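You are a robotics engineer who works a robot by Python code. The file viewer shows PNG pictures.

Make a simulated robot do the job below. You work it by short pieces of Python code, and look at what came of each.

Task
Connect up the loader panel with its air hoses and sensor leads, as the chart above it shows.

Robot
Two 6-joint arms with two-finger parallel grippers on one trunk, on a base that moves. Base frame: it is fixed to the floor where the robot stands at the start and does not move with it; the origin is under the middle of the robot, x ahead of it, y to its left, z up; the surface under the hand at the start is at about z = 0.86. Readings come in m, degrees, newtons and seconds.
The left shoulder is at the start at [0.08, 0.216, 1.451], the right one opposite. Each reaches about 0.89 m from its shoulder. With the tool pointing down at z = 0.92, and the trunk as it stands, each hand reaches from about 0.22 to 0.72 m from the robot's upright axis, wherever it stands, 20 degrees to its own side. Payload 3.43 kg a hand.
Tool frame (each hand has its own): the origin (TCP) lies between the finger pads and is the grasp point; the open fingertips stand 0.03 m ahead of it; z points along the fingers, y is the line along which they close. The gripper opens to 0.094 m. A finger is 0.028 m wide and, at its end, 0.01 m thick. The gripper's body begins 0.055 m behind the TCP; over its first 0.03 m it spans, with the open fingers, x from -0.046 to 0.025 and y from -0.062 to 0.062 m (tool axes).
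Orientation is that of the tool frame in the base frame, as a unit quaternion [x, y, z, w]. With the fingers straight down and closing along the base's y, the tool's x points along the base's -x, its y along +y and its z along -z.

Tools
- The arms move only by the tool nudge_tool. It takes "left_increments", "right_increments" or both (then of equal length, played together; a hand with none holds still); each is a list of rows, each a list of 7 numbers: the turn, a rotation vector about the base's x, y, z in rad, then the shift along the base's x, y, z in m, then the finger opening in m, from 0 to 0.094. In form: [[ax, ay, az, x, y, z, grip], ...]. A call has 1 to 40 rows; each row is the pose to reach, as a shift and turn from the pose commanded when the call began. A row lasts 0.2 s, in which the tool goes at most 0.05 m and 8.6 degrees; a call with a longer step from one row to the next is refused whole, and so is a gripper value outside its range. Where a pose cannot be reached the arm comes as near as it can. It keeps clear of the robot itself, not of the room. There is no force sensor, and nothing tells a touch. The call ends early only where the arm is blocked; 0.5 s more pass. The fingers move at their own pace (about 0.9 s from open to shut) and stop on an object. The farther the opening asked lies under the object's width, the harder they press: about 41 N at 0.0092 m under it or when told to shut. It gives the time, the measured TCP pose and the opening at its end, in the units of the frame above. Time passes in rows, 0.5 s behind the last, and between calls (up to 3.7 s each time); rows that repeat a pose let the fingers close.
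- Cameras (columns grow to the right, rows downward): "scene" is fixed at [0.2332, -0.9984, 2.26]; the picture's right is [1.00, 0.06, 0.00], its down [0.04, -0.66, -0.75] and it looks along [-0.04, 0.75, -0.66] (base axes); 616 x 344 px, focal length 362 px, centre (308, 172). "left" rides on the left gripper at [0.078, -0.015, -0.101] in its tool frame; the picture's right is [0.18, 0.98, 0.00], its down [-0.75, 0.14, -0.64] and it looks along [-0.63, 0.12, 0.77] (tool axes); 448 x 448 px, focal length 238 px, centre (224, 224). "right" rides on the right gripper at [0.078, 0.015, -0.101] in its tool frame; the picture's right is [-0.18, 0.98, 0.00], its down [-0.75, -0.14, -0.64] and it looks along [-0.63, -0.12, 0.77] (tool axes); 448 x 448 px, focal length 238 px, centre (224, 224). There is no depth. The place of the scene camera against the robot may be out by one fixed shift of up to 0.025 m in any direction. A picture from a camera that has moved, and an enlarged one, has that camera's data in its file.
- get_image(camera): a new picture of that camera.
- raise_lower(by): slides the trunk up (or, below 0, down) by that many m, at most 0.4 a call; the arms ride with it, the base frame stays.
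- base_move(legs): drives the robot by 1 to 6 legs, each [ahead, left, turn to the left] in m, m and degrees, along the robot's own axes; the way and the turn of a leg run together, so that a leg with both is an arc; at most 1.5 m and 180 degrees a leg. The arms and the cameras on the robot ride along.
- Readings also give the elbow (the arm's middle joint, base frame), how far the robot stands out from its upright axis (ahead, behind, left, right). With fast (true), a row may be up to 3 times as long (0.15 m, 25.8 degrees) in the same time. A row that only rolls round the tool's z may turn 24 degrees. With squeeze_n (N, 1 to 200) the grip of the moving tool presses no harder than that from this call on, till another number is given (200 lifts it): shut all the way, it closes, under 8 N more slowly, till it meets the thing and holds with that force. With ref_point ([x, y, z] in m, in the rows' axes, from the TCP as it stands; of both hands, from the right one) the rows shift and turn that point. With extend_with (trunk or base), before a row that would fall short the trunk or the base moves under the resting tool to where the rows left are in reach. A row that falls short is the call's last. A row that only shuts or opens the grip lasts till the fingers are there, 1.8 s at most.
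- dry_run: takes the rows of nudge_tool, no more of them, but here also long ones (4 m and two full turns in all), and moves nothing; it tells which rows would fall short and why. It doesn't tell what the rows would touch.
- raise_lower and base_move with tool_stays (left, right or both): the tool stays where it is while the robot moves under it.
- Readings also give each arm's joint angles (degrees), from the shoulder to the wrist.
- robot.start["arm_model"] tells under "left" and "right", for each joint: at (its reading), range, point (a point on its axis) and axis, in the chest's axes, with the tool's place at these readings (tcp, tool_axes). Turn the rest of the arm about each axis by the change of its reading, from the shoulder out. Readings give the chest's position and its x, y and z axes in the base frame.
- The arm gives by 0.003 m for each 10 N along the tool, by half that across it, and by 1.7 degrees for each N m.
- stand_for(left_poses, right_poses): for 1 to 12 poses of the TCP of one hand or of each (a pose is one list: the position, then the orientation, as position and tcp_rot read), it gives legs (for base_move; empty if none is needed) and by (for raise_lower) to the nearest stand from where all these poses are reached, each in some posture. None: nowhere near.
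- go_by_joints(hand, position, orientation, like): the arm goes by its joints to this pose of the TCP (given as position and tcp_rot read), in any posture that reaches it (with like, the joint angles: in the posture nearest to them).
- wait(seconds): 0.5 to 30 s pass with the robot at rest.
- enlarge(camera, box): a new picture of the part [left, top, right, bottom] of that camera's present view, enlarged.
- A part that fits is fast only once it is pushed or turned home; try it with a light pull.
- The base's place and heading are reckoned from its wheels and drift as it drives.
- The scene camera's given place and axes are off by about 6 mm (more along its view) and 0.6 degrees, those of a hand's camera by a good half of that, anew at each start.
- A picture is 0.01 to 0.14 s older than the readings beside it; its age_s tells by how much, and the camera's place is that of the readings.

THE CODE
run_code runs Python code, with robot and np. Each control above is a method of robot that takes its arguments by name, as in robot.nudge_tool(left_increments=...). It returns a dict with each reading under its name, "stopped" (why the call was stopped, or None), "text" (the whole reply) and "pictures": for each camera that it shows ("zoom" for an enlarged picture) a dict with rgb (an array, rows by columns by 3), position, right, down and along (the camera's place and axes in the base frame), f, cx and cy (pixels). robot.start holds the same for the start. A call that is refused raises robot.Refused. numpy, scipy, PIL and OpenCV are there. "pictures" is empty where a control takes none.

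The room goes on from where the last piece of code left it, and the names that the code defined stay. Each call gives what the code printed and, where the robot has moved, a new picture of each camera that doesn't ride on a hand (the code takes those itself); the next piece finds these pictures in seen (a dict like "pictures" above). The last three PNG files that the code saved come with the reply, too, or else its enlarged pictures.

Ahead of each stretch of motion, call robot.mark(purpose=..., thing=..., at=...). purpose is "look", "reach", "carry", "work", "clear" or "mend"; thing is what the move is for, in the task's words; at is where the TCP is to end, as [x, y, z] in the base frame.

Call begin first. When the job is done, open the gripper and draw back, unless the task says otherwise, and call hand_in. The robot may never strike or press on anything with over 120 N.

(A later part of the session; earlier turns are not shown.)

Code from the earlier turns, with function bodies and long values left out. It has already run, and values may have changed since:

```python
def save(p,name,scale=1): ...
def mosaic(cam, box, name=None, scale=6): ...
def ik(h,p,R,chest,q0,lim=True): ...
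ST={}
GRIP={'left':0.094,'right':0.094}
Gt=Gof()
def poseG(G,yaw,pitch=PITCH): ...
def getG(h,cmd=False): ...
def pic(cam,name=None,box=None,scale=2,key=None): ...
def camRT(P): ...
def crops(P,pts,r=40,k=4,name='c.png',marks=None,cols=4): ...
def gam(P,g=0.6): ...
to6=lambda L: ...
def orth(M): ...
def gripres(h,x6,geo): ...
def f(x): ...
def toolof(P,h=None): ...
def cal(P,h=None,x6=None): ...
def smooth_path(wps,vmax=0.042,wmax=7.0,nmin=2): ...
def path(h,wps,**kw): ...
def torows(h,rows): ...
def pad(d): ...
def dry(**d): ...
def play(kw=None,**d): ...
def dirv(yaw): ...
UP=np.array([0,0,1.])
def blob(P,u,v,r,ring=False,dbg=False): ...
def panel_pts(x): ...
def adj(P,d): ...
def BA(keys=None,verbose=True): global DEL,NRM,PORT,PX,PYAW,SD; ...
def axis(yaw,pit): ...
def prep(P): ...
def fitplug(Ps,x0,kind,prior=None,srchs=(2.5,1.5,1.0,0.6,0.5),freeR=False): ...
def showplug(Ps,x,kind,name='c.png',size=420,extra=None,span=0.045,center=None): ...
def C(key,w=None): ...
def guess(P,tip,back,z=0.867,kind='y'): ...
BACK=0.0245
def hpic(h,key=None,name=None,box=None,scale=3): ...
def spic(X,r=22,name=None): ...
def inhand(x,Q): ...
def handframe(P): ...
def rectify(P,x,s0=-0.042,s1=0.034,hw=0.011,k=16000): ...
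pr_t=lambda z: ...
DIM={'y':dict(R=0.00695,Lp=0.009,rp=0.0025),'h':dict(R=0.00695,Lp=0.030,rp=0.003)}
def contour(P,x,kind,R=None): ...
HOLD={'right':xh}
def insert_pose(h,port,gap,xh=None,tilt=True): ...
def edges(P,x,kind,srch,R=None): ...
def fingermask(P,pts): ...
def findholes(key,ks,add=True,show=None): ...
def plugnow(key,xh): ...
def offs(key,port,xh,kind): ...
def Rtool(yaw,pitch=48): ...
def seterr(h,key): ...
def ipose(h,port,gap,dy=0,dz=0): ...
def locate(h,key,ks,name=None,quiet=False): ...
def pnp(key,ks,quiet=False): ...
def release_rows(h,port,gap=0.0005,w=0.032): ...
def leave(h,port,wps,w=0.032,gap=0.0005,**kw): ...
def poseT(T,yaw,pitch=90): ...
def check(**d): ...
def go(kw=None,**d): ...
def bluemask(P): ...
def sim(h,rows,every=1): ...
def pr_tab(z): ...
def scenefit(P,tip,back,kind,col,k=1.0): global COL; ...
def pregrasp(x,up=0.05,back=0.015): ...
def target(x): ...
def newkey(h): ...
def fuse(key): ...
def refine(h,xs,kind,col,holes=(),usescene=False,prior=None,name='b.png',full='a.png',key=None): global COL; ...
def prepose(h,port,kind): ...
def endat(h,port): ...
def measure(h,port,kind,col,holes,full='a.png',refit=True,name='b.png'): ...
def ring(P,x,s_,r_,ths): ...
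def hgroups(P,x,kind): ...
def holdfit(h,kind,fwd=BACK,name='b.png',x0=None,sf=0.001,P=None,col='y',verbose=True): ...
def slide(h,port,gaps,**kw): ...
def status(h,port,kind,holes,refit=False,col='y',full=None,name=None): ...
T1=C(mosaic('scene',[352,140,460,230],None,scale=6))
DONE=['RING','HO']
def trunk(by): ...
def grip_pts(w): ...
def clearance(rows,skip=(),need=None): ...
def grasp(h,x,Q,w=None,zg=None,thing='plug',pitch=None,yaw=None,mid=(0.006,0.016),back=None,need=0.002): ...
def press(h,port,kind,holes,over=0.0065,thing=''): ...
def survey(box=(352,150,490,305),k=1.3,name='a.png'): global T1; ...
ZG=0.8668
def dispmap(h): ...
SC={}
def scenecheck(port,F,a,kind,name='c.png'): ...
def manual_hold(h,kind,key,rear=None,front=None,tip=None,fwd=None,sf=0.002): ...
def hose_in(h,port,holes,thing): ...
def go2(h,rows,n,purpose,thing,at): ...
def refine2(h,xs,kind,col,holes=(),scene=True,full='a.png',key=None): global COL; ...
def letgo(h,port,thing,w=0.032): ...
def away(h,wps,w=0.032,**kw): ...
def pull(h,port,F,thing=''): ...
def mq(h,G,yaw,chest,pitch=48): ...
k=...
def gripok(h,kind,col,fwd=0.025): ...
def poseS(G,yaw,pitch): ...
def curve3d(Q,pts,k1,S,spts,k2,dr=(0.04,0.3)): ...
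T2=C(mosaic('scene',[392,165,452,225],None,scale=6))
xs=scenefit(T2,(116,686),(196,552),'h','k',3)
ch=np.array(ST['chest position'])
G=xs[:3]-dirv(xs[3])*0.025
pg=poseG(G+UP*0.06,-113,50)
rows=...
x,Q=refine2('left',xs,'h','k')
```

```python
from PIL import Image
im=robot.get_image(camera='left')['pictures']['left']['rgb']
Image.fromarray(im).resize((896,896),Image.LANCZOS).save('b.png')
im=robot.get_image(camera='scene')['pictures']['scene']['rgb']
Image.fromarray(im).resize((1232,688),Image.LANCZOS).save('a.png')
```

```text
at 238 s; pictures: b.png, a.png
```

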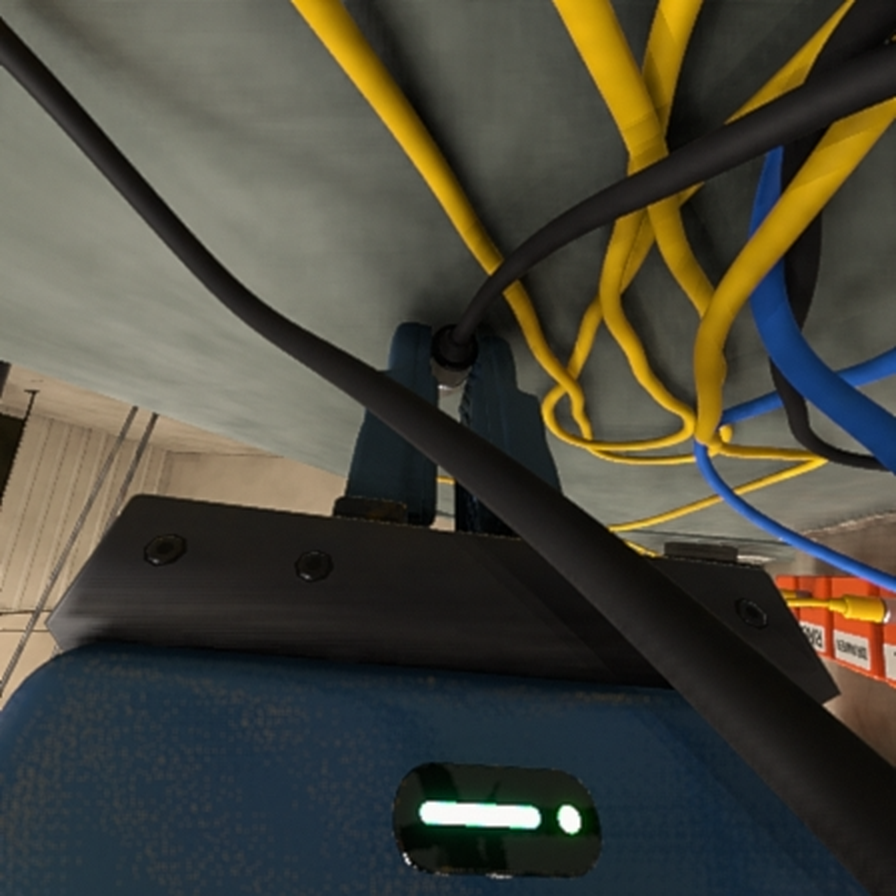

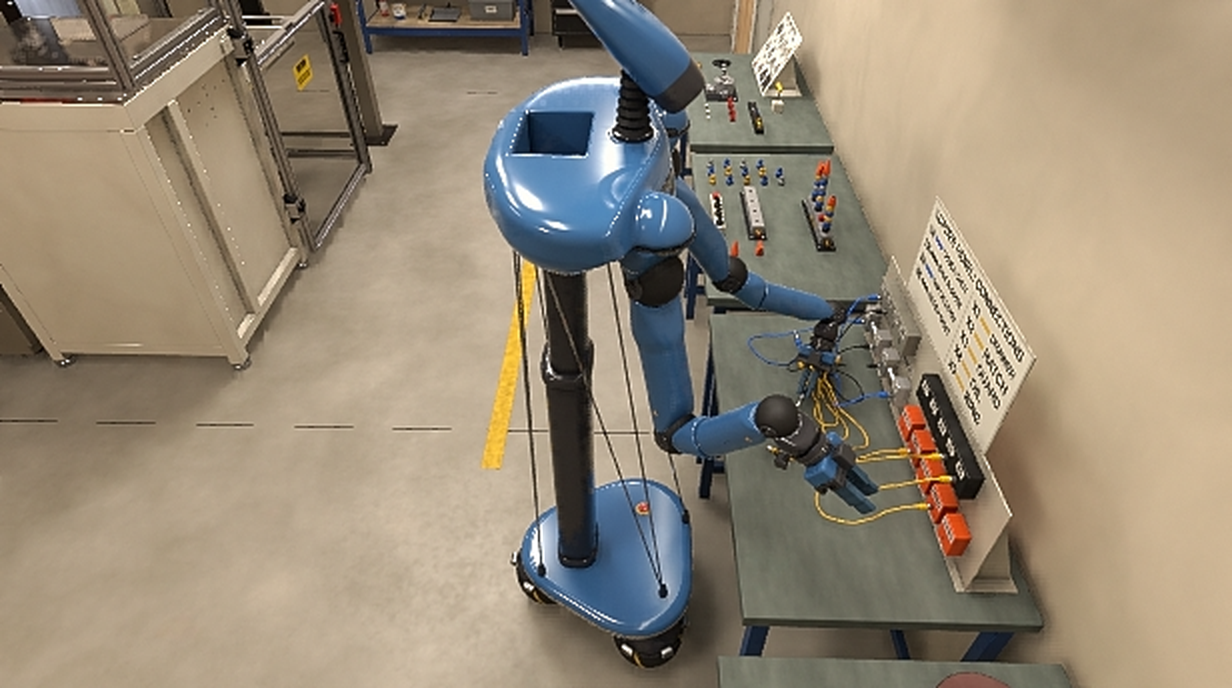

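```python
survey(box=(362,140,470,250),k=1.6)
print(getG('left'),getG('left',True),ST['left_width'],GRIP)
```

```text
[0.682  0.4226 0.8661] [0.6827 0.4225 0.8672] 0.0122 {'left': 0.0, 'right': 0.032}
at 238 s; pictures: a.png
```

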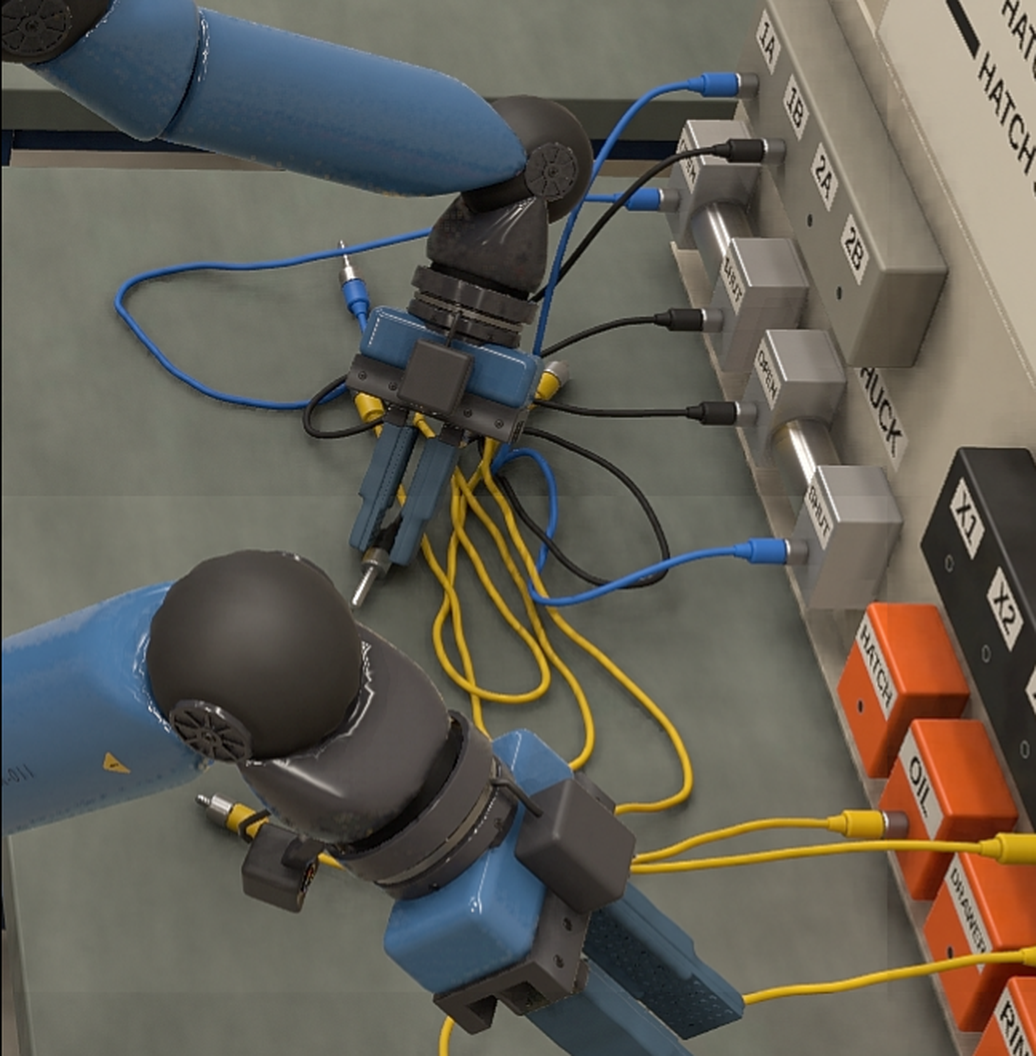

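```python
h='left'
g=getG(h,True)
rows=path(h,[poseG(g+np.array([0.002,-0.004,0.04]),-117,51),poseG([0.692,0.41,0.965],-105,49)],vmax=0.025)
sim(h,rows,3)
robot.mark(purpose='carry',thing='black hose (HATCH SHUT) to 2B',at=endat(h,'2B'))
go(left=rows)
survey(box=(362,130,470,240),k=1.5)
im=robot.get_image(camera='left')['pictures']['left']['rgb']
Image.fromarray(im).resize((896,896),Image.LANCZOS).save('b.png')
```

```text
0 [   3.   27.    0.   49.   33.  -95. -122.] 0.0 elbow [0.45 0.53 1.18]
3 [   3.   22.    0.   68.   38. -104. -108.] 0.0 elbow [0.42 0.53 1.17]
5 [   3.   20.    0.   74.   40. -105. -102.] 0.0 elbow [0.41 0.53 1.16]
left t 239.2 G [0.693  0.4107 0.9659] meas-cmd [1.0386 0.7124 0.8608] (np.float64(-105.0), np.float64(49.08), np.float64(0.04)) w 0.0122 q [3.4, 20.0, 0.0, 73.7, 40.0, -105.0, -101.8]
at 239 s; pictures: scene, a.png, b.png
```

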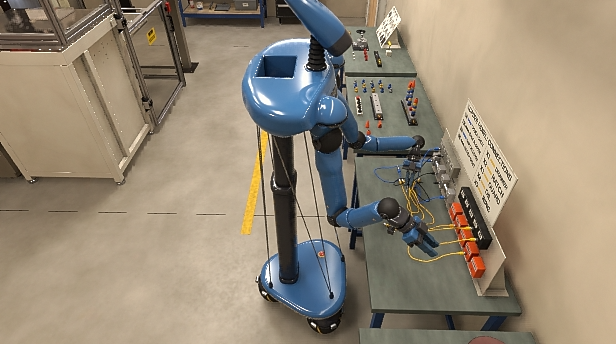

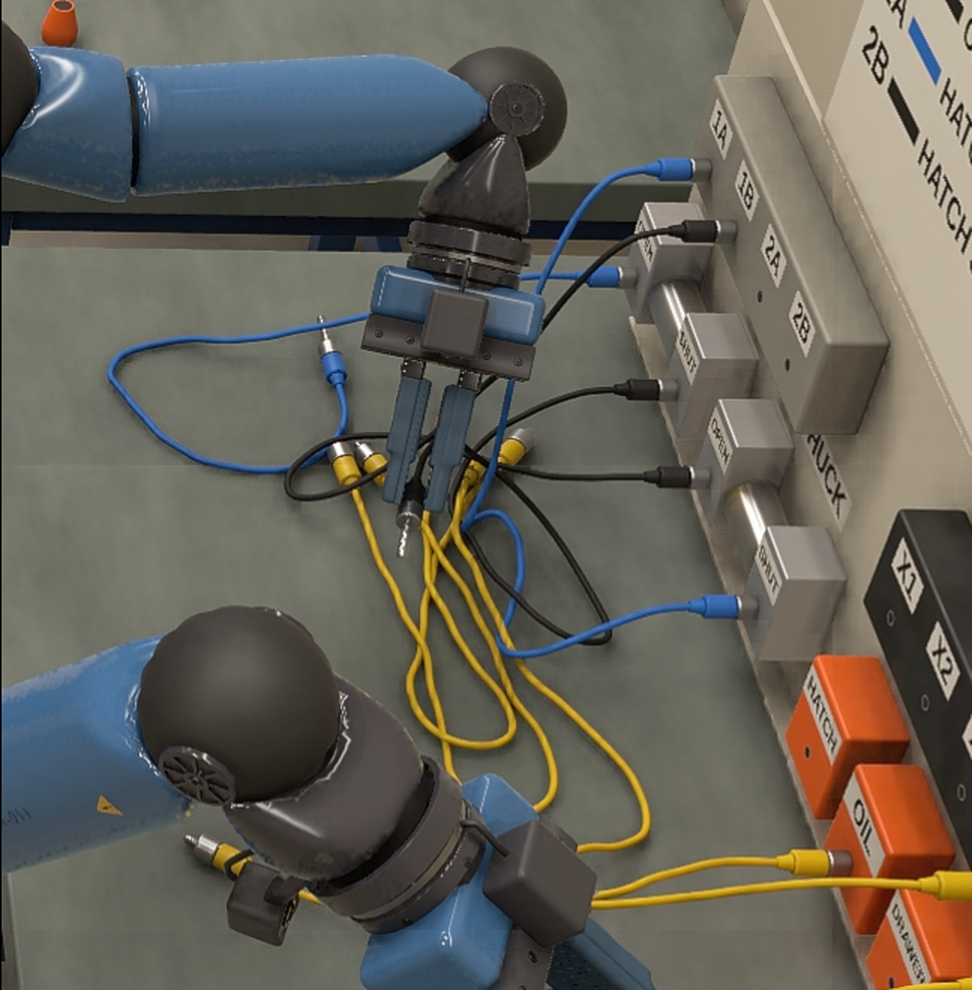

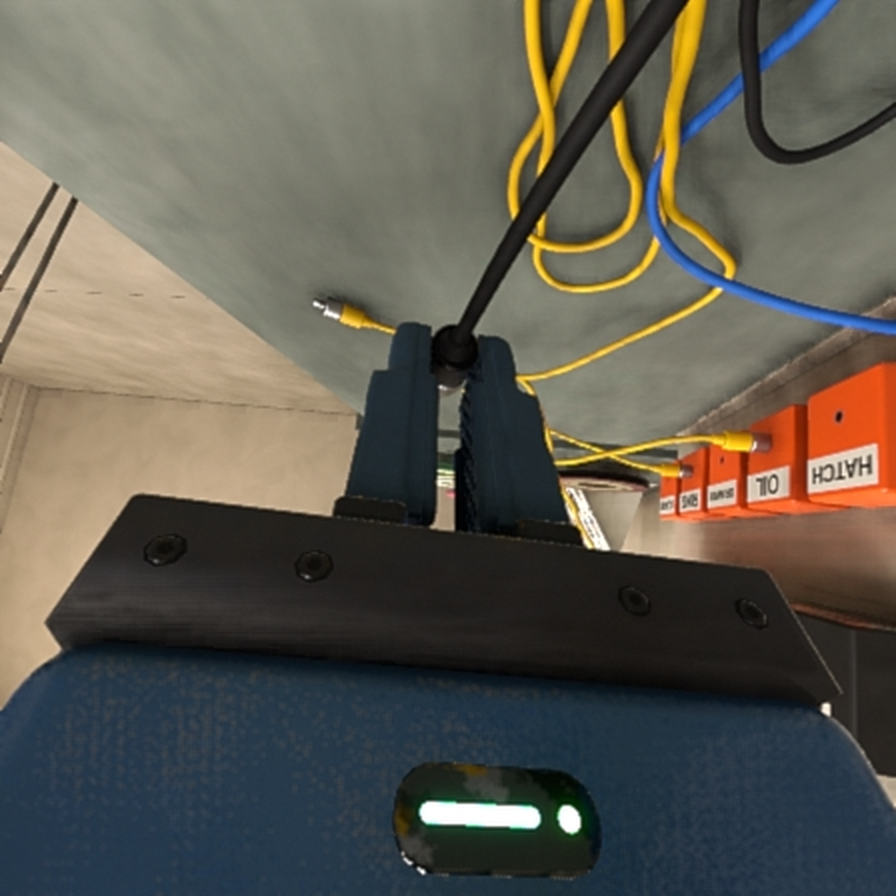

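```python
HOLD[h]=np.array([0.0245,0.0002,0.0006,0.2,-0.5])
rows=path(h,[poseG([0.705,0.385,0.995],-60,48),poseG([0.735,0.38,1.03],-15,48),poseG([0.76,0.40,1.05],-3,48)],vmax=0.03)
sim(h,rows,3)
go(left=rows)
survey(box=(362,125,470,235),k=1.5)
im=robot.get_image(camera='left')['pictures']['left']['rgb']
Image.fromarray(im).resize((896,896),Image.LANCZOS).save('b.png')
```

```text
0 [   4.   19.    0.   76.   41. -103.  -99.] 0.0 elbow [0.4  0.53 1.16]
3 [  3.  11.   0.  89.  41. -94. -80.] 0.0 elbow [0.36 0.52 1.14]
6 [ -1.   5.   0.  99.  36. -82. -60.] 0.0 elbow [0.32 0.52 1.13]
9 [ -6.   0.   0. 106.  25. -73. -37.] 0.0 elbow [0.29 0.52 1.13]
12 [-14.   0.   0. 110.   7. -68.  -9.] 0.0 elbow [0.29 0.51 1.13]
15 [-17.   5.   0. 109.  -8. -72.  12.] 0.0 elbow [0.32 0.5  1.13]
16 [-17.   6.   0. 108. -10. -73.  14.] 0.0 elbow [0.32 0.5  1.13]
left t 243.0 G [0.7594 0.3994 1.0495] meas-cmd [-0.5526 -0.5933 -0.4638] (np.float64(-3.02), np.float64(48.01), np.float64(-0.19)) w 0.0122 q [-17.3, 5.6, 0.0, 108.4, -9.6, -73.0, 13.5]
at 243 s; pictures: scene, a.png, b.png
```

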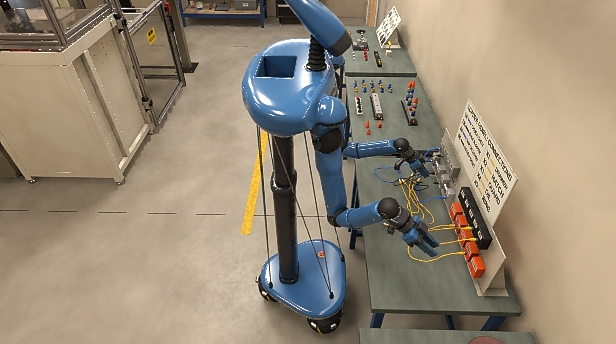

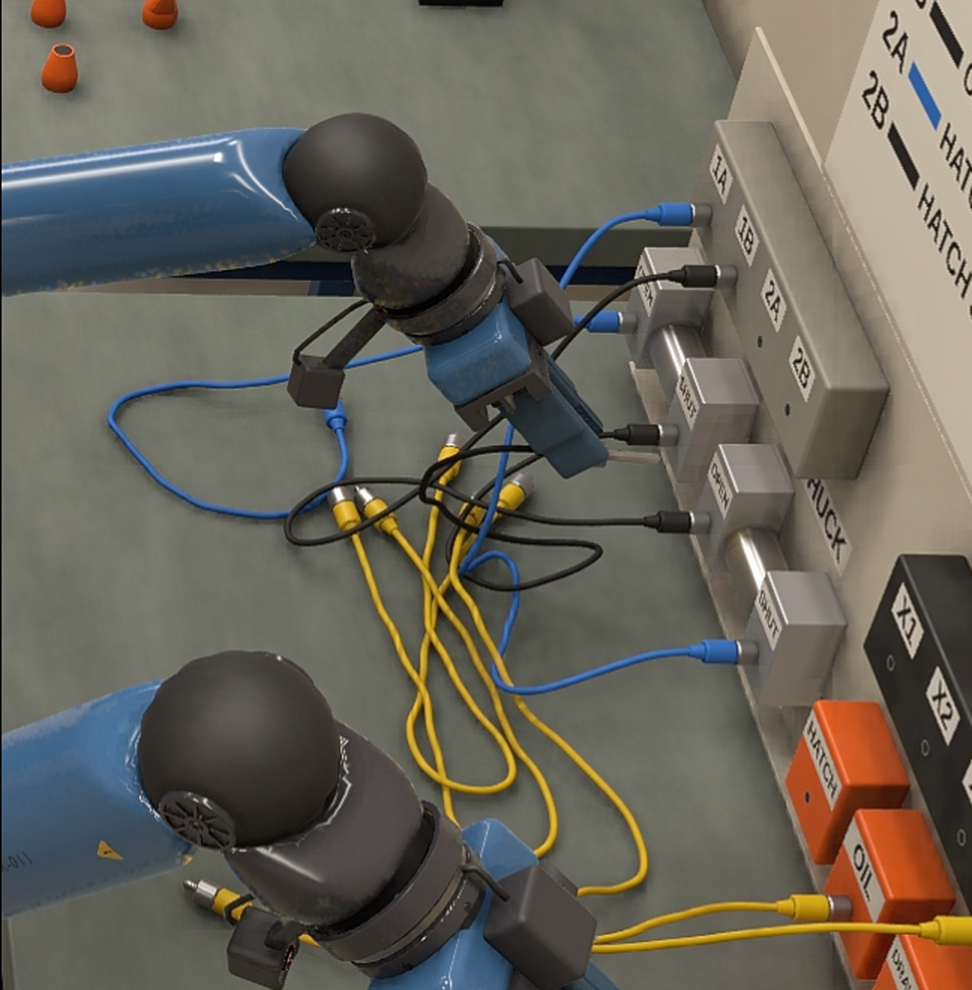

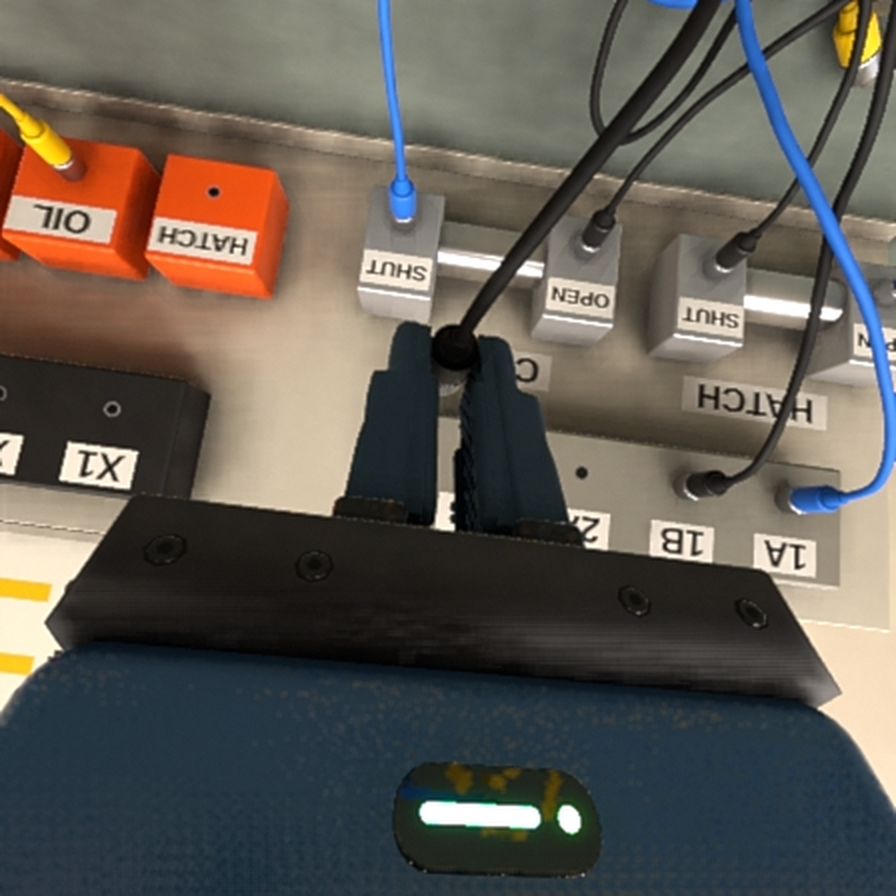

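```python
pp=prepose(h,'2B','h')
rows=path(h,[pp],vmax=0.025)
go(left=rows)
holes=['2B','2A','X1','HATCH']
x0=HOLD[h].copy()
key=measure(h,'2B','h','k',holes)
print('auto',HOLD[h]);HOLD[h]=x0
F,a,T=offs(key,'2B',HOLD[h],'h');scenecheck('2B',F,a,'h')
```

```text
left t 244.2 G [0.8182 0.4209 1.0588] meas-cmd [-0.1675  1.5416 -0.772 ] (np.float64(1.77), np.float64(47.55), np.float64(-0.2)) w 0.0122 q [-14.0, 13.9, 0.0, 98.7, -10.9, -71.6, 15.3]
  2B [648.4 623.3] size [10.4 17.8] REJECT
  2A [853.2 653.8] size [7.1 7. ] ok
  HATCH [130.4  73.7] size [6.6 6.8] ok
 del [-0.7 -0.3 -1.3 -0.7 -1.9  1.4] res 0.3
in hand [24.45  0.07  2.65] [-0.16  2.85] score 8.7 of 15
collar [-46.74  -5.07  -2.79] tip [-16.78  -5.08  -1.12] axis deg [-0.03  3.18]
err [-0.7052  0.9309  0.2342] [-0.2976  0.1621  0.2185]
auto [ 0.0244  0.0001  0.0027 -0.1641  2.8493]
collar [-46.67  -4.95  -4.84] tip [-16.67  -4.78  -4.93] axis deg [ 0.32 -0.17]
tip drawn at 365 260
at 244 s; pictures: scene, b.png, a.png, c.png
```

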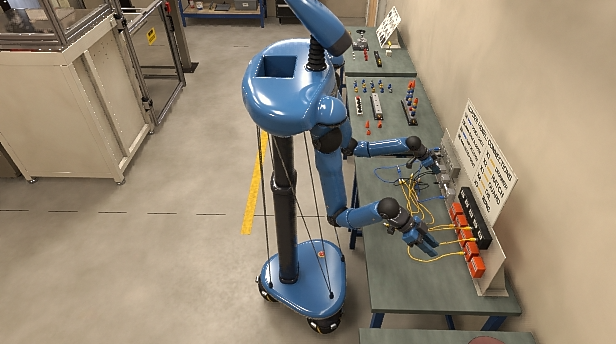

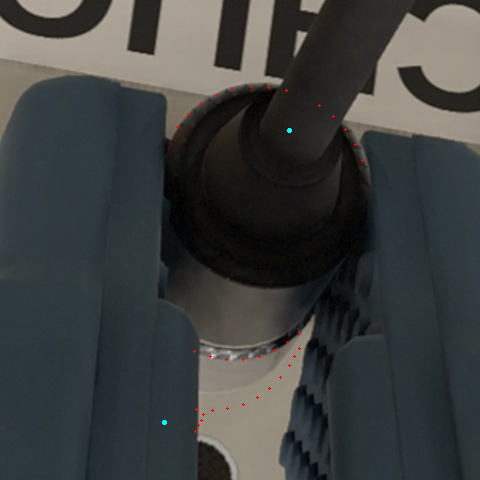

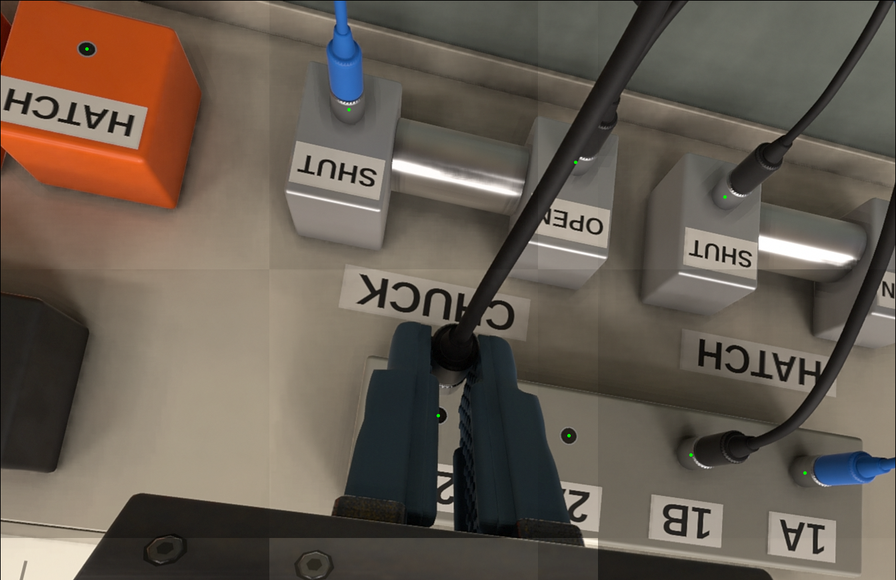

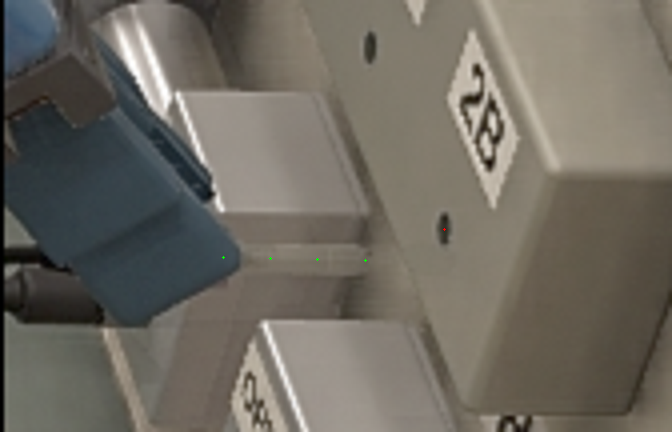

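```python
Sx=SC['P'];a_=Sx['rgb'].astype(float)
crop=a_[50:80,50:110];crop=np.clip((crop-70)/(140-70),0,1)*255
Image.fromarray(crop.astype(np.uint8)).resize((960,480),Image.BICUBIC).save('a.png')
manual_hold(h,'h',key,rear=(266,187),front=393,tip=(369,259),fwd=0.025,sf=0.002)
F,a,T=offs(key,'2B',HOLD[h],'h')
P=hpic(h,box=[187,147,261,221],scale=6);showplug([handframe(P)],HOLD[h],'h','b.png',size=480,span=0.017,center=np.array([0.005,0,0.002]))
```

```text
in hand [25.4   0.26  0.85] [-0.04 -0.26] res [ 0.2  0.5 -0.1 -0.  -0.2 -0.  -0.  -0.1 -0. ]
collar [-45.78  -4.89  -4.59] tip [-15.78  -4.85  -4.55] axis deg [0.08 0.06]
at 244 s; pictures: a.png, b.png
```

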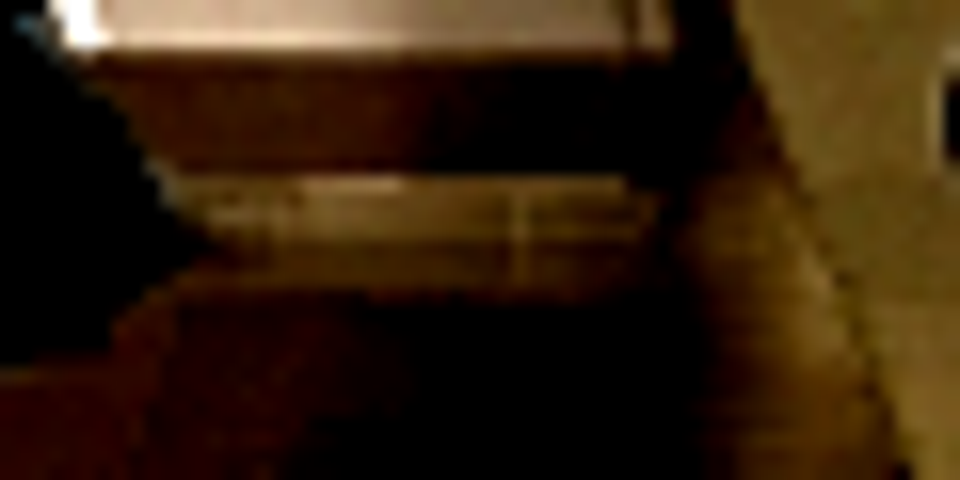

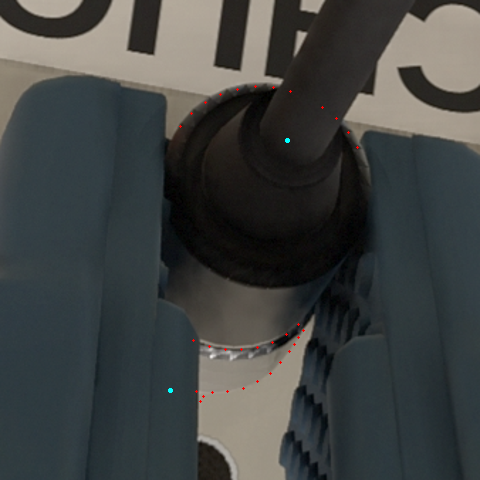

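```python
F,a,T=hose_in(h,'2B',holes,'black hose')
scenecheck('2B',F,a,'h')
```

```text
left t 245.8 G [0.8421 0.4269 1.0638] meas-cmd [ 0.1666  1.8081 -0.447 ] (np.float64(1.36), np.float64(47.9), np.float64(0.34)) w 0.0122 q [-12.6, 17.5, 0.0, 94.6, -10.2, -71.1, 13.6]
collar [-21.71   0.87  -0.28] tip [ 8.29  0.73 -0.33] axis deg [-0.27 -0.1 ]
err [-0.4448  1.9239  0.0008] [-0.015   0.2698 -0.0297]
 give mm [ 0.3  1.  -0.2]
left t 247.2 G [0.8647 0.4276 1.0641] meas-cmd [-5.7448  1.6555 -0.1322] (np.float64(1.61), np.float64(48.41), np.float64(0.37)) w 0.0122 q [-12.0, 21.6, 0.0, 88.6, -9.9, -69.8, 13.4]
collar [ 1.28  0.49 -0.07] tip [31.28  0.42 -0.37] axis deg [-0.14 -0.57]
err [-5.9458  1.3163  0.4152] [0.0479 0.7426 0.096 ]
 give mm [-5.2  0.4  0.2]
tip drawn at 592 232
at 247 s; pictures: scene, c.png
```

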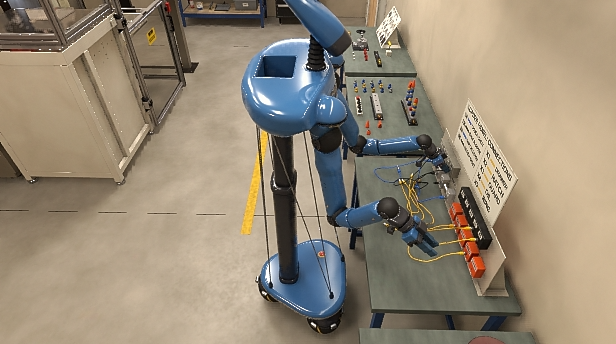

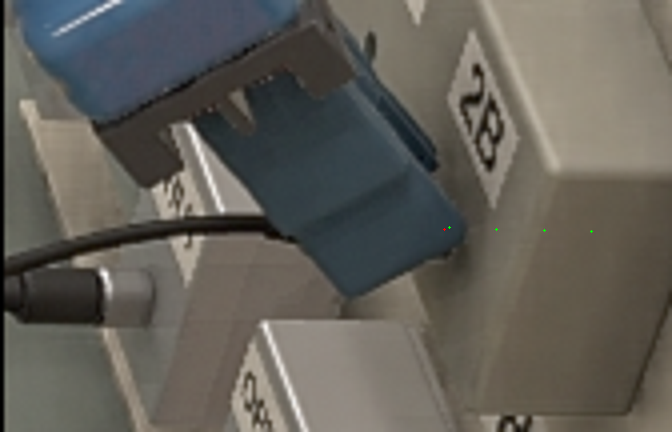

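```python
pull(h,'2B',F,'black hose')
print(DONE)
survey(box=(362,150,450,235),k=2.0)
```

```text
left t 248.0 G [0.8647 0.4275 1.0637] meas-cmd [ 2.4921  1.8191 -0.5467] (np.float64(1.61), np.float64(47.9), np.float64(0.36)) w 0.0122 q [-12.1, 20.8, 0.0, 89.7, -10.1, -69.5, 13.5]
PULL moved mm 0.02
['RING', 'HO', 'X5', 'HS', 'CO', '1B', 'CS', '1A', 'OIL', 'X4', '2B']
at 248 s; pictures: scene, a.png
```

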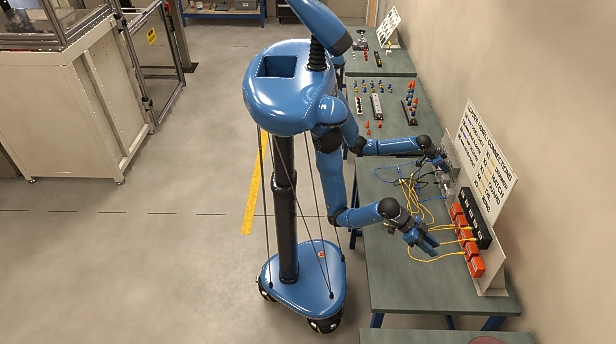

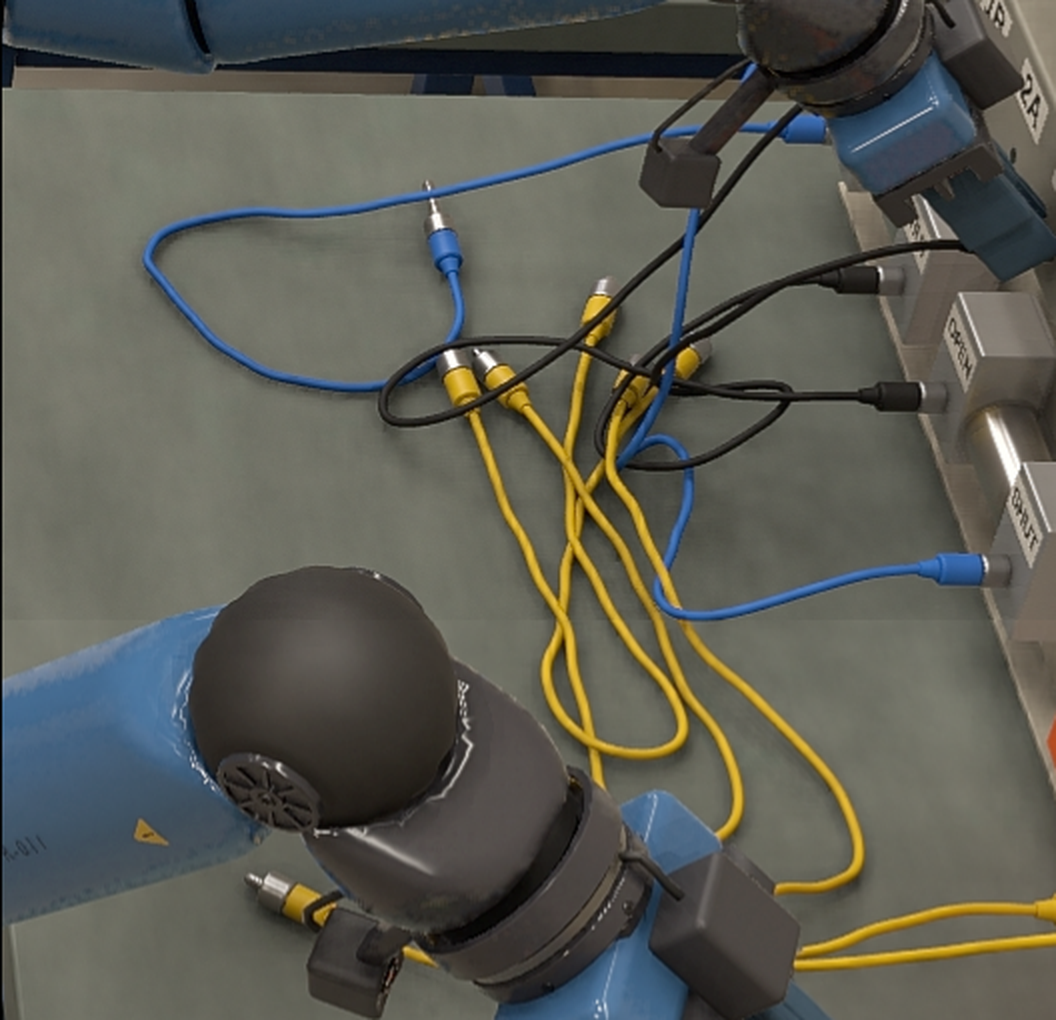

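```python
Z=C(mosaic('scene',[392,172,436,226],None,scale=6));save(gam(Z,0.8),'a.png',3.5)
im=robot.get_image(camera='right')['pictures']['right']['rgb']
Image.fromarray(im).resize((896,896),Image.LANCZOS).save('b.png')
print(ST['right_joint angles'],robot.start['arm_model']['right'])
```

```text
[45.9, 8.3, 0.0, 133.8, 20.5, -90.9, -15.6] {'at': [-28.8, 14.9, 0.0, 98.92, 0.0, -113.83, 28.81], 'range': [[-107.0, 107.0], [-66.0, 124.0], [0.0, 0.0], [2.0, 147.0], [-164.0, 164.0], [-115.0, 115.0], [-172.0, 172.0]], 'point': [[0.0797, -0.2158, 0.1021], [0.0797, -0.2157, 0.0002], [0.1042, -0.2023, -0.1049], [0.1928, -0.1536, -0.3405], [0.2873, -0.1016, -0.3333], [0.4604, -0.0064, -0.246], [0.4604, -0.0064, -0.316]], 'axis': [[0.0002, 0.0001, -1.0], [0.4818, -0.8763, 0.0], [0.0, 0.0, 0.0], [0.4818, -0.8763, 0.0], [0.8015, 0.4407, 0.4042], [0.4818, -0.8763, 0.0001], [0.0002, 0.0, -1.0]], 'slides': [False, False, False, False, False, False, False], 'tcp': [0.4605, -0.0064, -0.451], 'tool_axes': [[-1.0, 0.0001, -0.0002], [0.0001, 1.0, 0.0], [0.0002, 0.0, -1.0]]}
at 248 s; pictures: a.png, b.png
```

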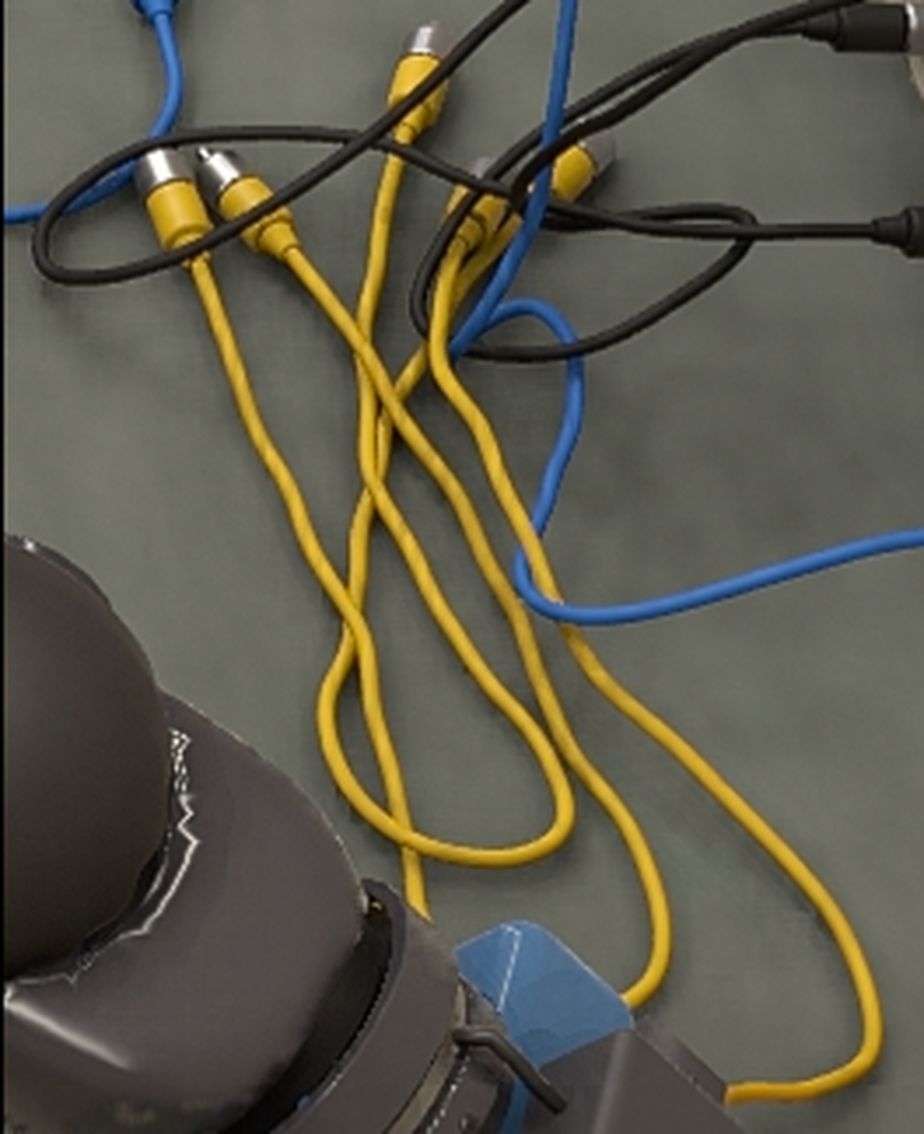

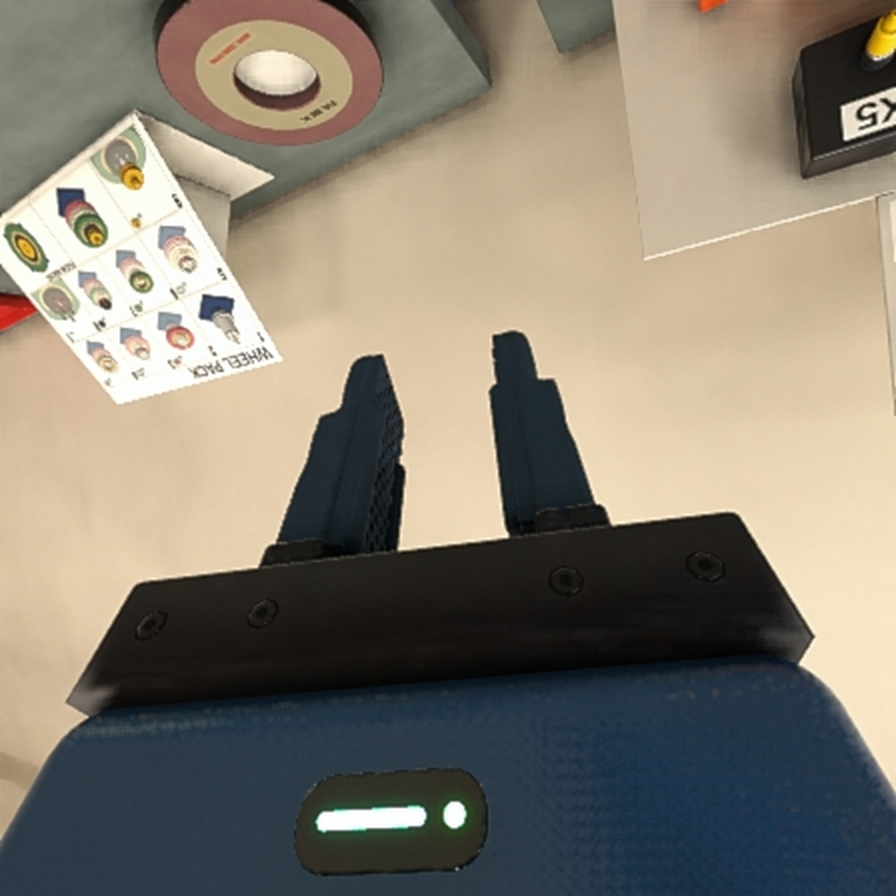

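```python
xs=scenefit(T1,(247,879),(322,914),'y','y',k=2.0)
showplug([T1],xs,'y','b.png',span=0.05)
ch=np.array(ST['chest position'])
G=np.array(xs[:3])-dirv(xs[3])*0.025;G[2]=ZG
print(G)
for yaw in (xs[3],xs[3]-12,xs[3]-25):
  for pitch in (48,58,68):
    for up in (0,0.05,0.10):
        p,R=poseG(G+UP*up,yaw,pitch);q,e=ik('right',p,R,ch,[0,30,0,80,0,-100,130]);print(round(yaw),pitch,up,np.round(q),round(e,4))
print(DIM,Gt,BACK,ZG)
```

```text
scene fit [  0.5635   0.2236   0.8675 149.4694   0.    ] [  0.563    0.2218   0.8675 155.8487  -0.6157   0.007 ]
[0.5858 0.2115 0.8668]
156 48 0 [ -1.  43.   0.   2.  26. -89. 172.] 0.1006
156 48 0.05 [ -2.  47.   0.   2.  24. -97. 172.] 0.1138
156 48 0.1 [  -2.   50.    0.    2.   23. -105.  172.] 0.1293
156 58 0 [ -1.  43.   0.   2.  26. -84. 172.] 0.1107
156 58 0.05 [ -2.  47.   0.   2.  24. -93. 172.] 0.1282
156 58 0.1 [  -1.   16.    0.   74.   17. -115.  172.] 0.1591
156 68 0 [   0.   13.    0.   65.   21. -100.  172.] 0.1383
156 68 0.05 [  -1.    9.    0.   81.   17. -111.  172.] 0.1483
156 68 0.1 [  -1.    6.    0.   93.   14. -115.  172.] 0.1572
144 48 0 [  4.  41.   0.   2.  34. -87. 172.] 0.1178
144 48 0.05 [  3.  44.   0.   2.  32. -95. 172.] 0.1333
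144 48 0.1 [   2.   48.    0.    2.   30. -103.  172.] 0.1505
144 58 0 [  3.  41.   0.   2.  34. -82. 172.] 0.1289
144 58 0.05 [  3.  44.   0.   2.  32. -90. 172.] 0.1479
144 58 0.1 [  2.  48.   0.   2.  30. -98. 172.] 0.1673
144 68 0 [  2.  40.   0.   2.  34. -76. 172.] 0.1437
144 68 0.05 [   6.    6.    0.   80.   25. -105.  172.] 0.1782
144 68 0.1 [   4.    5.    0.   93.   19. -115.  172.] 0.1891
131 48 0 [  8.  38.   0.   2.  43. -83. 172.] 0.1342
131 48 0.05 [  8.  41.   0.   2.  41. -92. 172.] 0.1525
131 48 0.1 [   7.   45.    0.    2.   39. -100.  172.] 0.172
131 58 0 [  7.  38.   0.   2.  43. -78. 172.] 0.1466
131 58 0.05 [  7.  41.   0.   2.  41. -87. 172.] 0.1678
131 58 0.1 [  7.  45.   0.   2.  38. -95. 172.] 0.1891
131 68 0 [  6.  37.   0.   2.  44. -72. 172.] 0.1618
131 68 0.05 [ 14.  -1.   0.  81.  38. -94. 172.] 0.2061
131 68 0.1 [  15.   -5.    0.   97.   34. -101.  172.] 0.2209
{'y': {'R': 0.00695, 'Lp': 0.0097, 'rp': 0.0025}, 'h': {'R': 0.00695, 'Lp': 0.03, 'rp': 0.003}} [0.0097 0.     0.0252] 0.0245 0.8668
at 248 s; pictures: b.png
```

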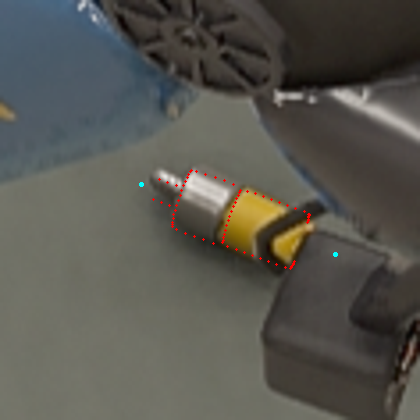

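```python
for h_ in ('right','left'):
  for yaw in (xs[3],xs[3]-12):
    for pitch in (48,55):
      for up in (0,0.04,0.08):
        p,R=poseG(G+UP*up,yaw,pitch);best=None
        for q7 in (-150,-60,60,150):
            q,e=ik(h_,p,R,ch,[0,20,0,70,0,-100,q7])
            if best is None or e<best[1]-1e-4: best=(q,e)
        print(h_,round(yaw),pitch,up,np.round(best[0]),round(best[1],4))
```

```text
right 156 48 0 [  -8.   23.    0.   50.   22. -109. -148.] 0.0
right 156 48 0.04 [  -8.   21.    0.   60.   24. -115. -144.] 0.0115
right 156 48 0.08 [  -8.   18.    0.   68.   26. -115. -141.] 0.0429
right 156 55 0 [  -9.   18.    0.   62.   19. -109. -145.] 0.0
right 156 55 0.04 [  -9.   16.    0.   71.   21. -115. -142.] 0.0054
right 156 55 0.08 [  -9.   13.    0.   80.   23. -115. -139.] 0.0342
right 144 48 0 [  -5.   19.    0.   57.   27. -108. -138.] 0.0
right 144 48 0.04 [  -5.   17.    0.   67.   29. -115. -134.] 0.0016
right 144 48 0.08 [  -5.   14.    0.   76.   32. -115. -130.] 0.0297
right 144 55 0 [  -7.   15.    0.   66.   24. -106. -136.] 0.0
right 144 55 0.04 [  -7.   13.    0.   76.   25. -114. -132.] 0.0
right 144 55 0.08 [  -7.   11.    0.   84.   27. -115. -129.] 0.0215
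left 156 48 0 [ -38.   47.    0.   12.    9.  -92. -168.] 0.0407
left 156 48 0.04 [ -38.   50.    0.   12.   10.  -98. -167.] 0.0244
left 156 48 0.08 [ -38.   53.    0.   12.   10. -104. -167.] 0.0092
left 156 55 0 [ -39.   47.    0.   12.    8.  -89. -167.] 0.0215
left 156 55 0.04 [ -39.   50.    0.   12.    8.  -95. -167.] 0.0052
left 156 55 0.08 [ -39.   42.    0.   36.    9. -112. -164.] 0.0
left 144 48 0 [ -42.   47.    0.   13.    3.  -93. -172.] 0.045
left 144 48 0.04 [ -42.   50.    0.   14.    3. -100. -172.] 0.0295
left 144 48 0.08 [ -42.   52.    0.   15.    4. -106. -172.] 0.016
left 144 55 0 [ -42.   47.    0.   13.    3.  -90. -172.] 0.0263
left 144 55 0.04 [ -42.   49.    0.   16.    3.  -98. -172.] 0.013
left 144 55 0.08 [ -42.   43.    0.   34.    4. -112. -172.] 0.008
at 248 s; pictures: none, as the robot has not moved
```

```python
hl='left'
play(left=letgo(hl,'2B','black hose'))
rl=away(hl,[poseG([0.76,0.50,1.17],-5,42),poseG([0.68,0.74,1.22],-5,36)])
rr=path('right',[(*poseG([0.63,-0.08,1.13],25,55),0.030),(*poseG([0.61,0.05,1.04],80,72),0.028)])
sim('left',rl,4);sim('right',rr,3)
clearance(rl[1:]);check(left=rl,right=rr)
robot.mark(purpose='reach',thing='yellow sensor lead, first plug',at=target(xs))
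play(left=rl,right=rr)
k=newkey('right');P=hpic('right',k);save(gam(P,0.8),'b.png',2/3)
survey(box=(362,140,480,290),k=1.2)
```

```text
left t 249.1 G [0.8653 0.4249 1.064 ] meas-cmd [ 0.0405 -0.8756 -0.2286] (np.float64(1.61), np.float64(47.8), np.float64(0.36)) w 0.0325 q [-12.2, 21.1, 0.0, 89.2, -10.2, -69.3, 13.7]
0 [-13.  20.   0.  94. -10. -73.  13.] 0.0 elbow [0.41 0.49 1.16]
4 [  0.   8.   0. 127.   4. -87.  -4.] 0.0 elbow [0.34 0.52 1.14]
8 [ 29.   7.   0. 135.  27. -95. -20.] 0.0 elbow [0.32 0.56 1.14]
11 [ 43.  12.   0. 128.  37. -96. -29.] 0.0 elbow [0.33 0.6  1.14]
0 [ 46.   8.   0. 133.  23. -92. -18.] 0.0 elbow [0.31 0.03 1.14]
3 [  45.    7.    0.  130.   31. -101.  -32.] 0.0 elbow [0.31 0.03 1.14]
6 [  41.    8.    0.  126.   34. -110.  -44.] 0.0 elbow [0.32 0.03 1.14]
9 [  35.    7.    0.  122.   32. -115.  -58.] 0.0 elbow [0.32 0.04 1.13]
10 [  32.    6.    0.  121.   31. -115.  -63.] 0.004 elbow [0.31 0.05 1.13]
11 [  29.    5.    0.  121.   29. -115.  -68.] 0.007 elbow [0.31 0.06 1.13]
12 [  26.    4.    0.  120.   27. -115.  -73.] 0.01 elbow [0.31 0.06 1.13]
13 [  23.    3.    0.  119.   25. -115.  -77.] 0.013 elbow [0.31 0.07 1.13]
14 [  20.    3.    0.  118.   23. -115.  -82.] 0.016 elbow [0.3  0.07 1.13]
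15 [  17.    3.    0.  117.   22. -115.  -85.] 0.017 elbow [0.3  0.07 1.13]
16 [  16.    2.    0.  117.   21. -115.  -86.] 0.018 elbow [0.3  0.08 1.13]
clearance (0.0414, '2B', 0, array([ 0.014 , -0.016 ,  0.0295]))
Traceback (most recent call last):
  File "code123", line 6, in <module>
    clearance(rl[1:]);check(left=rl,right=rr)
                      ~~~~~^^^^^^^^^^^^^^^^^^
  File "code30", line 8, in check
    if 'every row is in reach' not in t: raise RuntimeError(t)
                                         ^^^^^^^^^^^^^^^^^^^^^
RuntimeError: right hand would fall short: row 11, 12, 13, 14, 15, 16, 17 (row 11: joint 5 at its end (1 is at the shoulder); short by 0.008 m and 4.0 degrees; no clear posture reaches the last pose from here; it does with the base -0.1 m ahead and 0.0 to the left; it does with the tool turned by [-2.0, -14.0, -5.0] degrees about the base axes; with extend_with the robot looks for a place from which the rows are in reach)
at 249 s; pictures: scene
```

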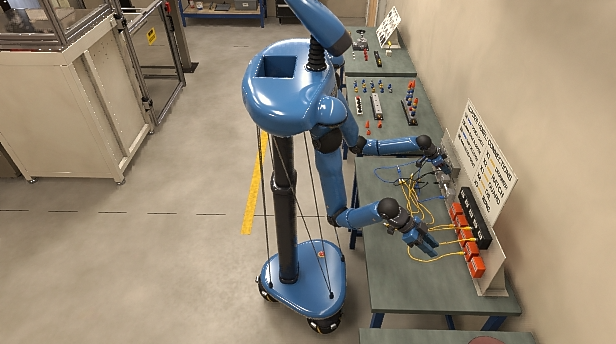

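```python
def q6(h,G,yaw,pitch,seed=None):
    p,R=poseG(G,yaw,pitch);q,e=ik(h,p,R,np.array(ST['chest position']),seed or [0,15,0,90,20,-100,-yaw*0.9]);return int(q[5]) if e<1e-3 else -1000-round(e*1000)
for G_ in ([0.60,0.05,1.04],[0.60,0.05,1.0],[0.57,0.08,0.98],[0.57,0.14,0.96],[0.586,0.2,0.94],[0.586,0.21,0.91]):
    print(G_)
    for yaw in (40,60,80,110,135,156):
        print('  ',yaw,[q6('right',G_,yaw,p_) for p_ in (48,60,72,85,95)])
```

```text
[0.6, 0.05, 1.04]
   40 [-94, -101, -110, -1012, -1032]
   60 [-107, -111, -1002, -1017, -1028]
   80 [-1015, -1017, -1019, -1022, -1023]
   110 [-1071, -1059, -1046, -1029, -1016]
   135 [-1110, -1088, -1064, -1034, -1011]
   156 [-1132, -1104, -1073, -1037, -1009]
[0.6, 0.05, 1.0]
   40 [-88, -94, -103, -111, -1009]
   60 [-102, -105, -108, -113, -1005]
   80 [-114, -114, -114, -114, -114]
   110 [-1051, -1038, -1024, -1007, -113]
   135 [-1086, -1065, -1041, -1012, -111]
   156 [-1069, -1080, -1050, -1015, -110]
[0.57, 0.08, 0.98]
   40 [-82, -89, -98, -108, -114]
   60 [-98, -100, -104, -109, -114]
   80 [-110, -110, -110, -111, -112]
   110 [-1039, -1026, -1011, -113, -110]
   135 [-1076, -1054, -1029, -1001, -108]
   156 [-1096, -1069, -1039, -1004, -106]
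[0.57, 0.14, 0.96]
   40 [-70, -80, -91, -103, -111]
   60 [-87, -91, -97, -105, -111]
   80 [-101, -101, -103, -106, -109]
   110 [-1010, -114, -112, -109, -107]
   135 [-1049, -1031, -1011, -111, -105]
   156 [-1073, -1050, -1023, -112, -103]
[0.586, 0.2, 0.94]
   40 [-59, -73, -86, -99, -107]
   60 [-76, -82, -91, -100, -107]
   80 [-91, -93, -96, -102, -106]
   110 [-108, -107, -105, -104, -104]
   135 [-1017, -1003, -111, -106, -102]
   156 [-1040, -1024, -1002, -107, -100]
[0.586, 0.21, 0.91]
   40 [-53, -67, -81, -94, -102]
   60 [-70, -76, -85, -95, -101]
   80 [-86, -87, -91, -96, -100]
   110 [-103, -101, -100, -98, -98]
   135 [-113, -110, -106, -100, -96]
   156 [-1013, -114, -110, -102, -95]
at 249 s; pictures: none, as the robot has not moved
```

```python
rr=path('right',[(*poseG([0.61,-0.07,1.11],18,52),0.030),(*poseG([0.57,0.09,0.98],75,72),0.028)])
sim('right',rr,3)
check(left=rl,right=rr)
robot.mark(purpose='reach',thing='yellow sensor lead, first plug',at=target(xs))
play(left=rl,right=rr)
k=newkey('right');P=hpic('right',k);save(gam(P,0.8),'b.png',2/3)
survey(box=(362,140,480,290),k=1.2)
```

```text
0 [ 46.   7.   0. 133.  23. -91. -19.] 0.0 elbow [0.31 0.03 1.14]
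3 [ 45.   2.   0. 132.  31. -98. -33.] 0.0 elbow [0.29 0.05 1.13]
6 [  40.   -1.    0.  129.   33. -105.  -47.] 0.0 elbow [0.27 0.07 1.13]
9 [  31.   -5.    0.  125.   29. -107.  -62.] 0.0 elbow [0.26 0.09 1.13]
12 [  20.   -6.    0.  121.   23. -108.  -73.] 0.0 elbow [0.25 0.09 1.13]
15 [  11.   -6.    0.  117.   19. -108.  -80.] 0.0 elbow [0.25 0.09 1.13]
left t 253.0 G [0.6809 0.74   1.2202] meas-cmd [0.9101 0.0023 0.2193] (np.float64(-5.23), np.float64(36.31), np.float64(0.08)) w 0.0325 q [43.4, 12.2, 0.0, 128.2, 37.5, -96.7, -29.0]
right t 253.0 G [0.5719 0.0926 0.9821] meas-cmd [1.9324 2.5523 2.0851] (np.float64(75.03), np.float64(72.2), np.float64(-0.04)) w 0.0281 q [10.6, -6.3, 0.0, 117.1, 18.8, -108.3, -79.4]
at 253 s; pictures: scene, b.png, a.png
```

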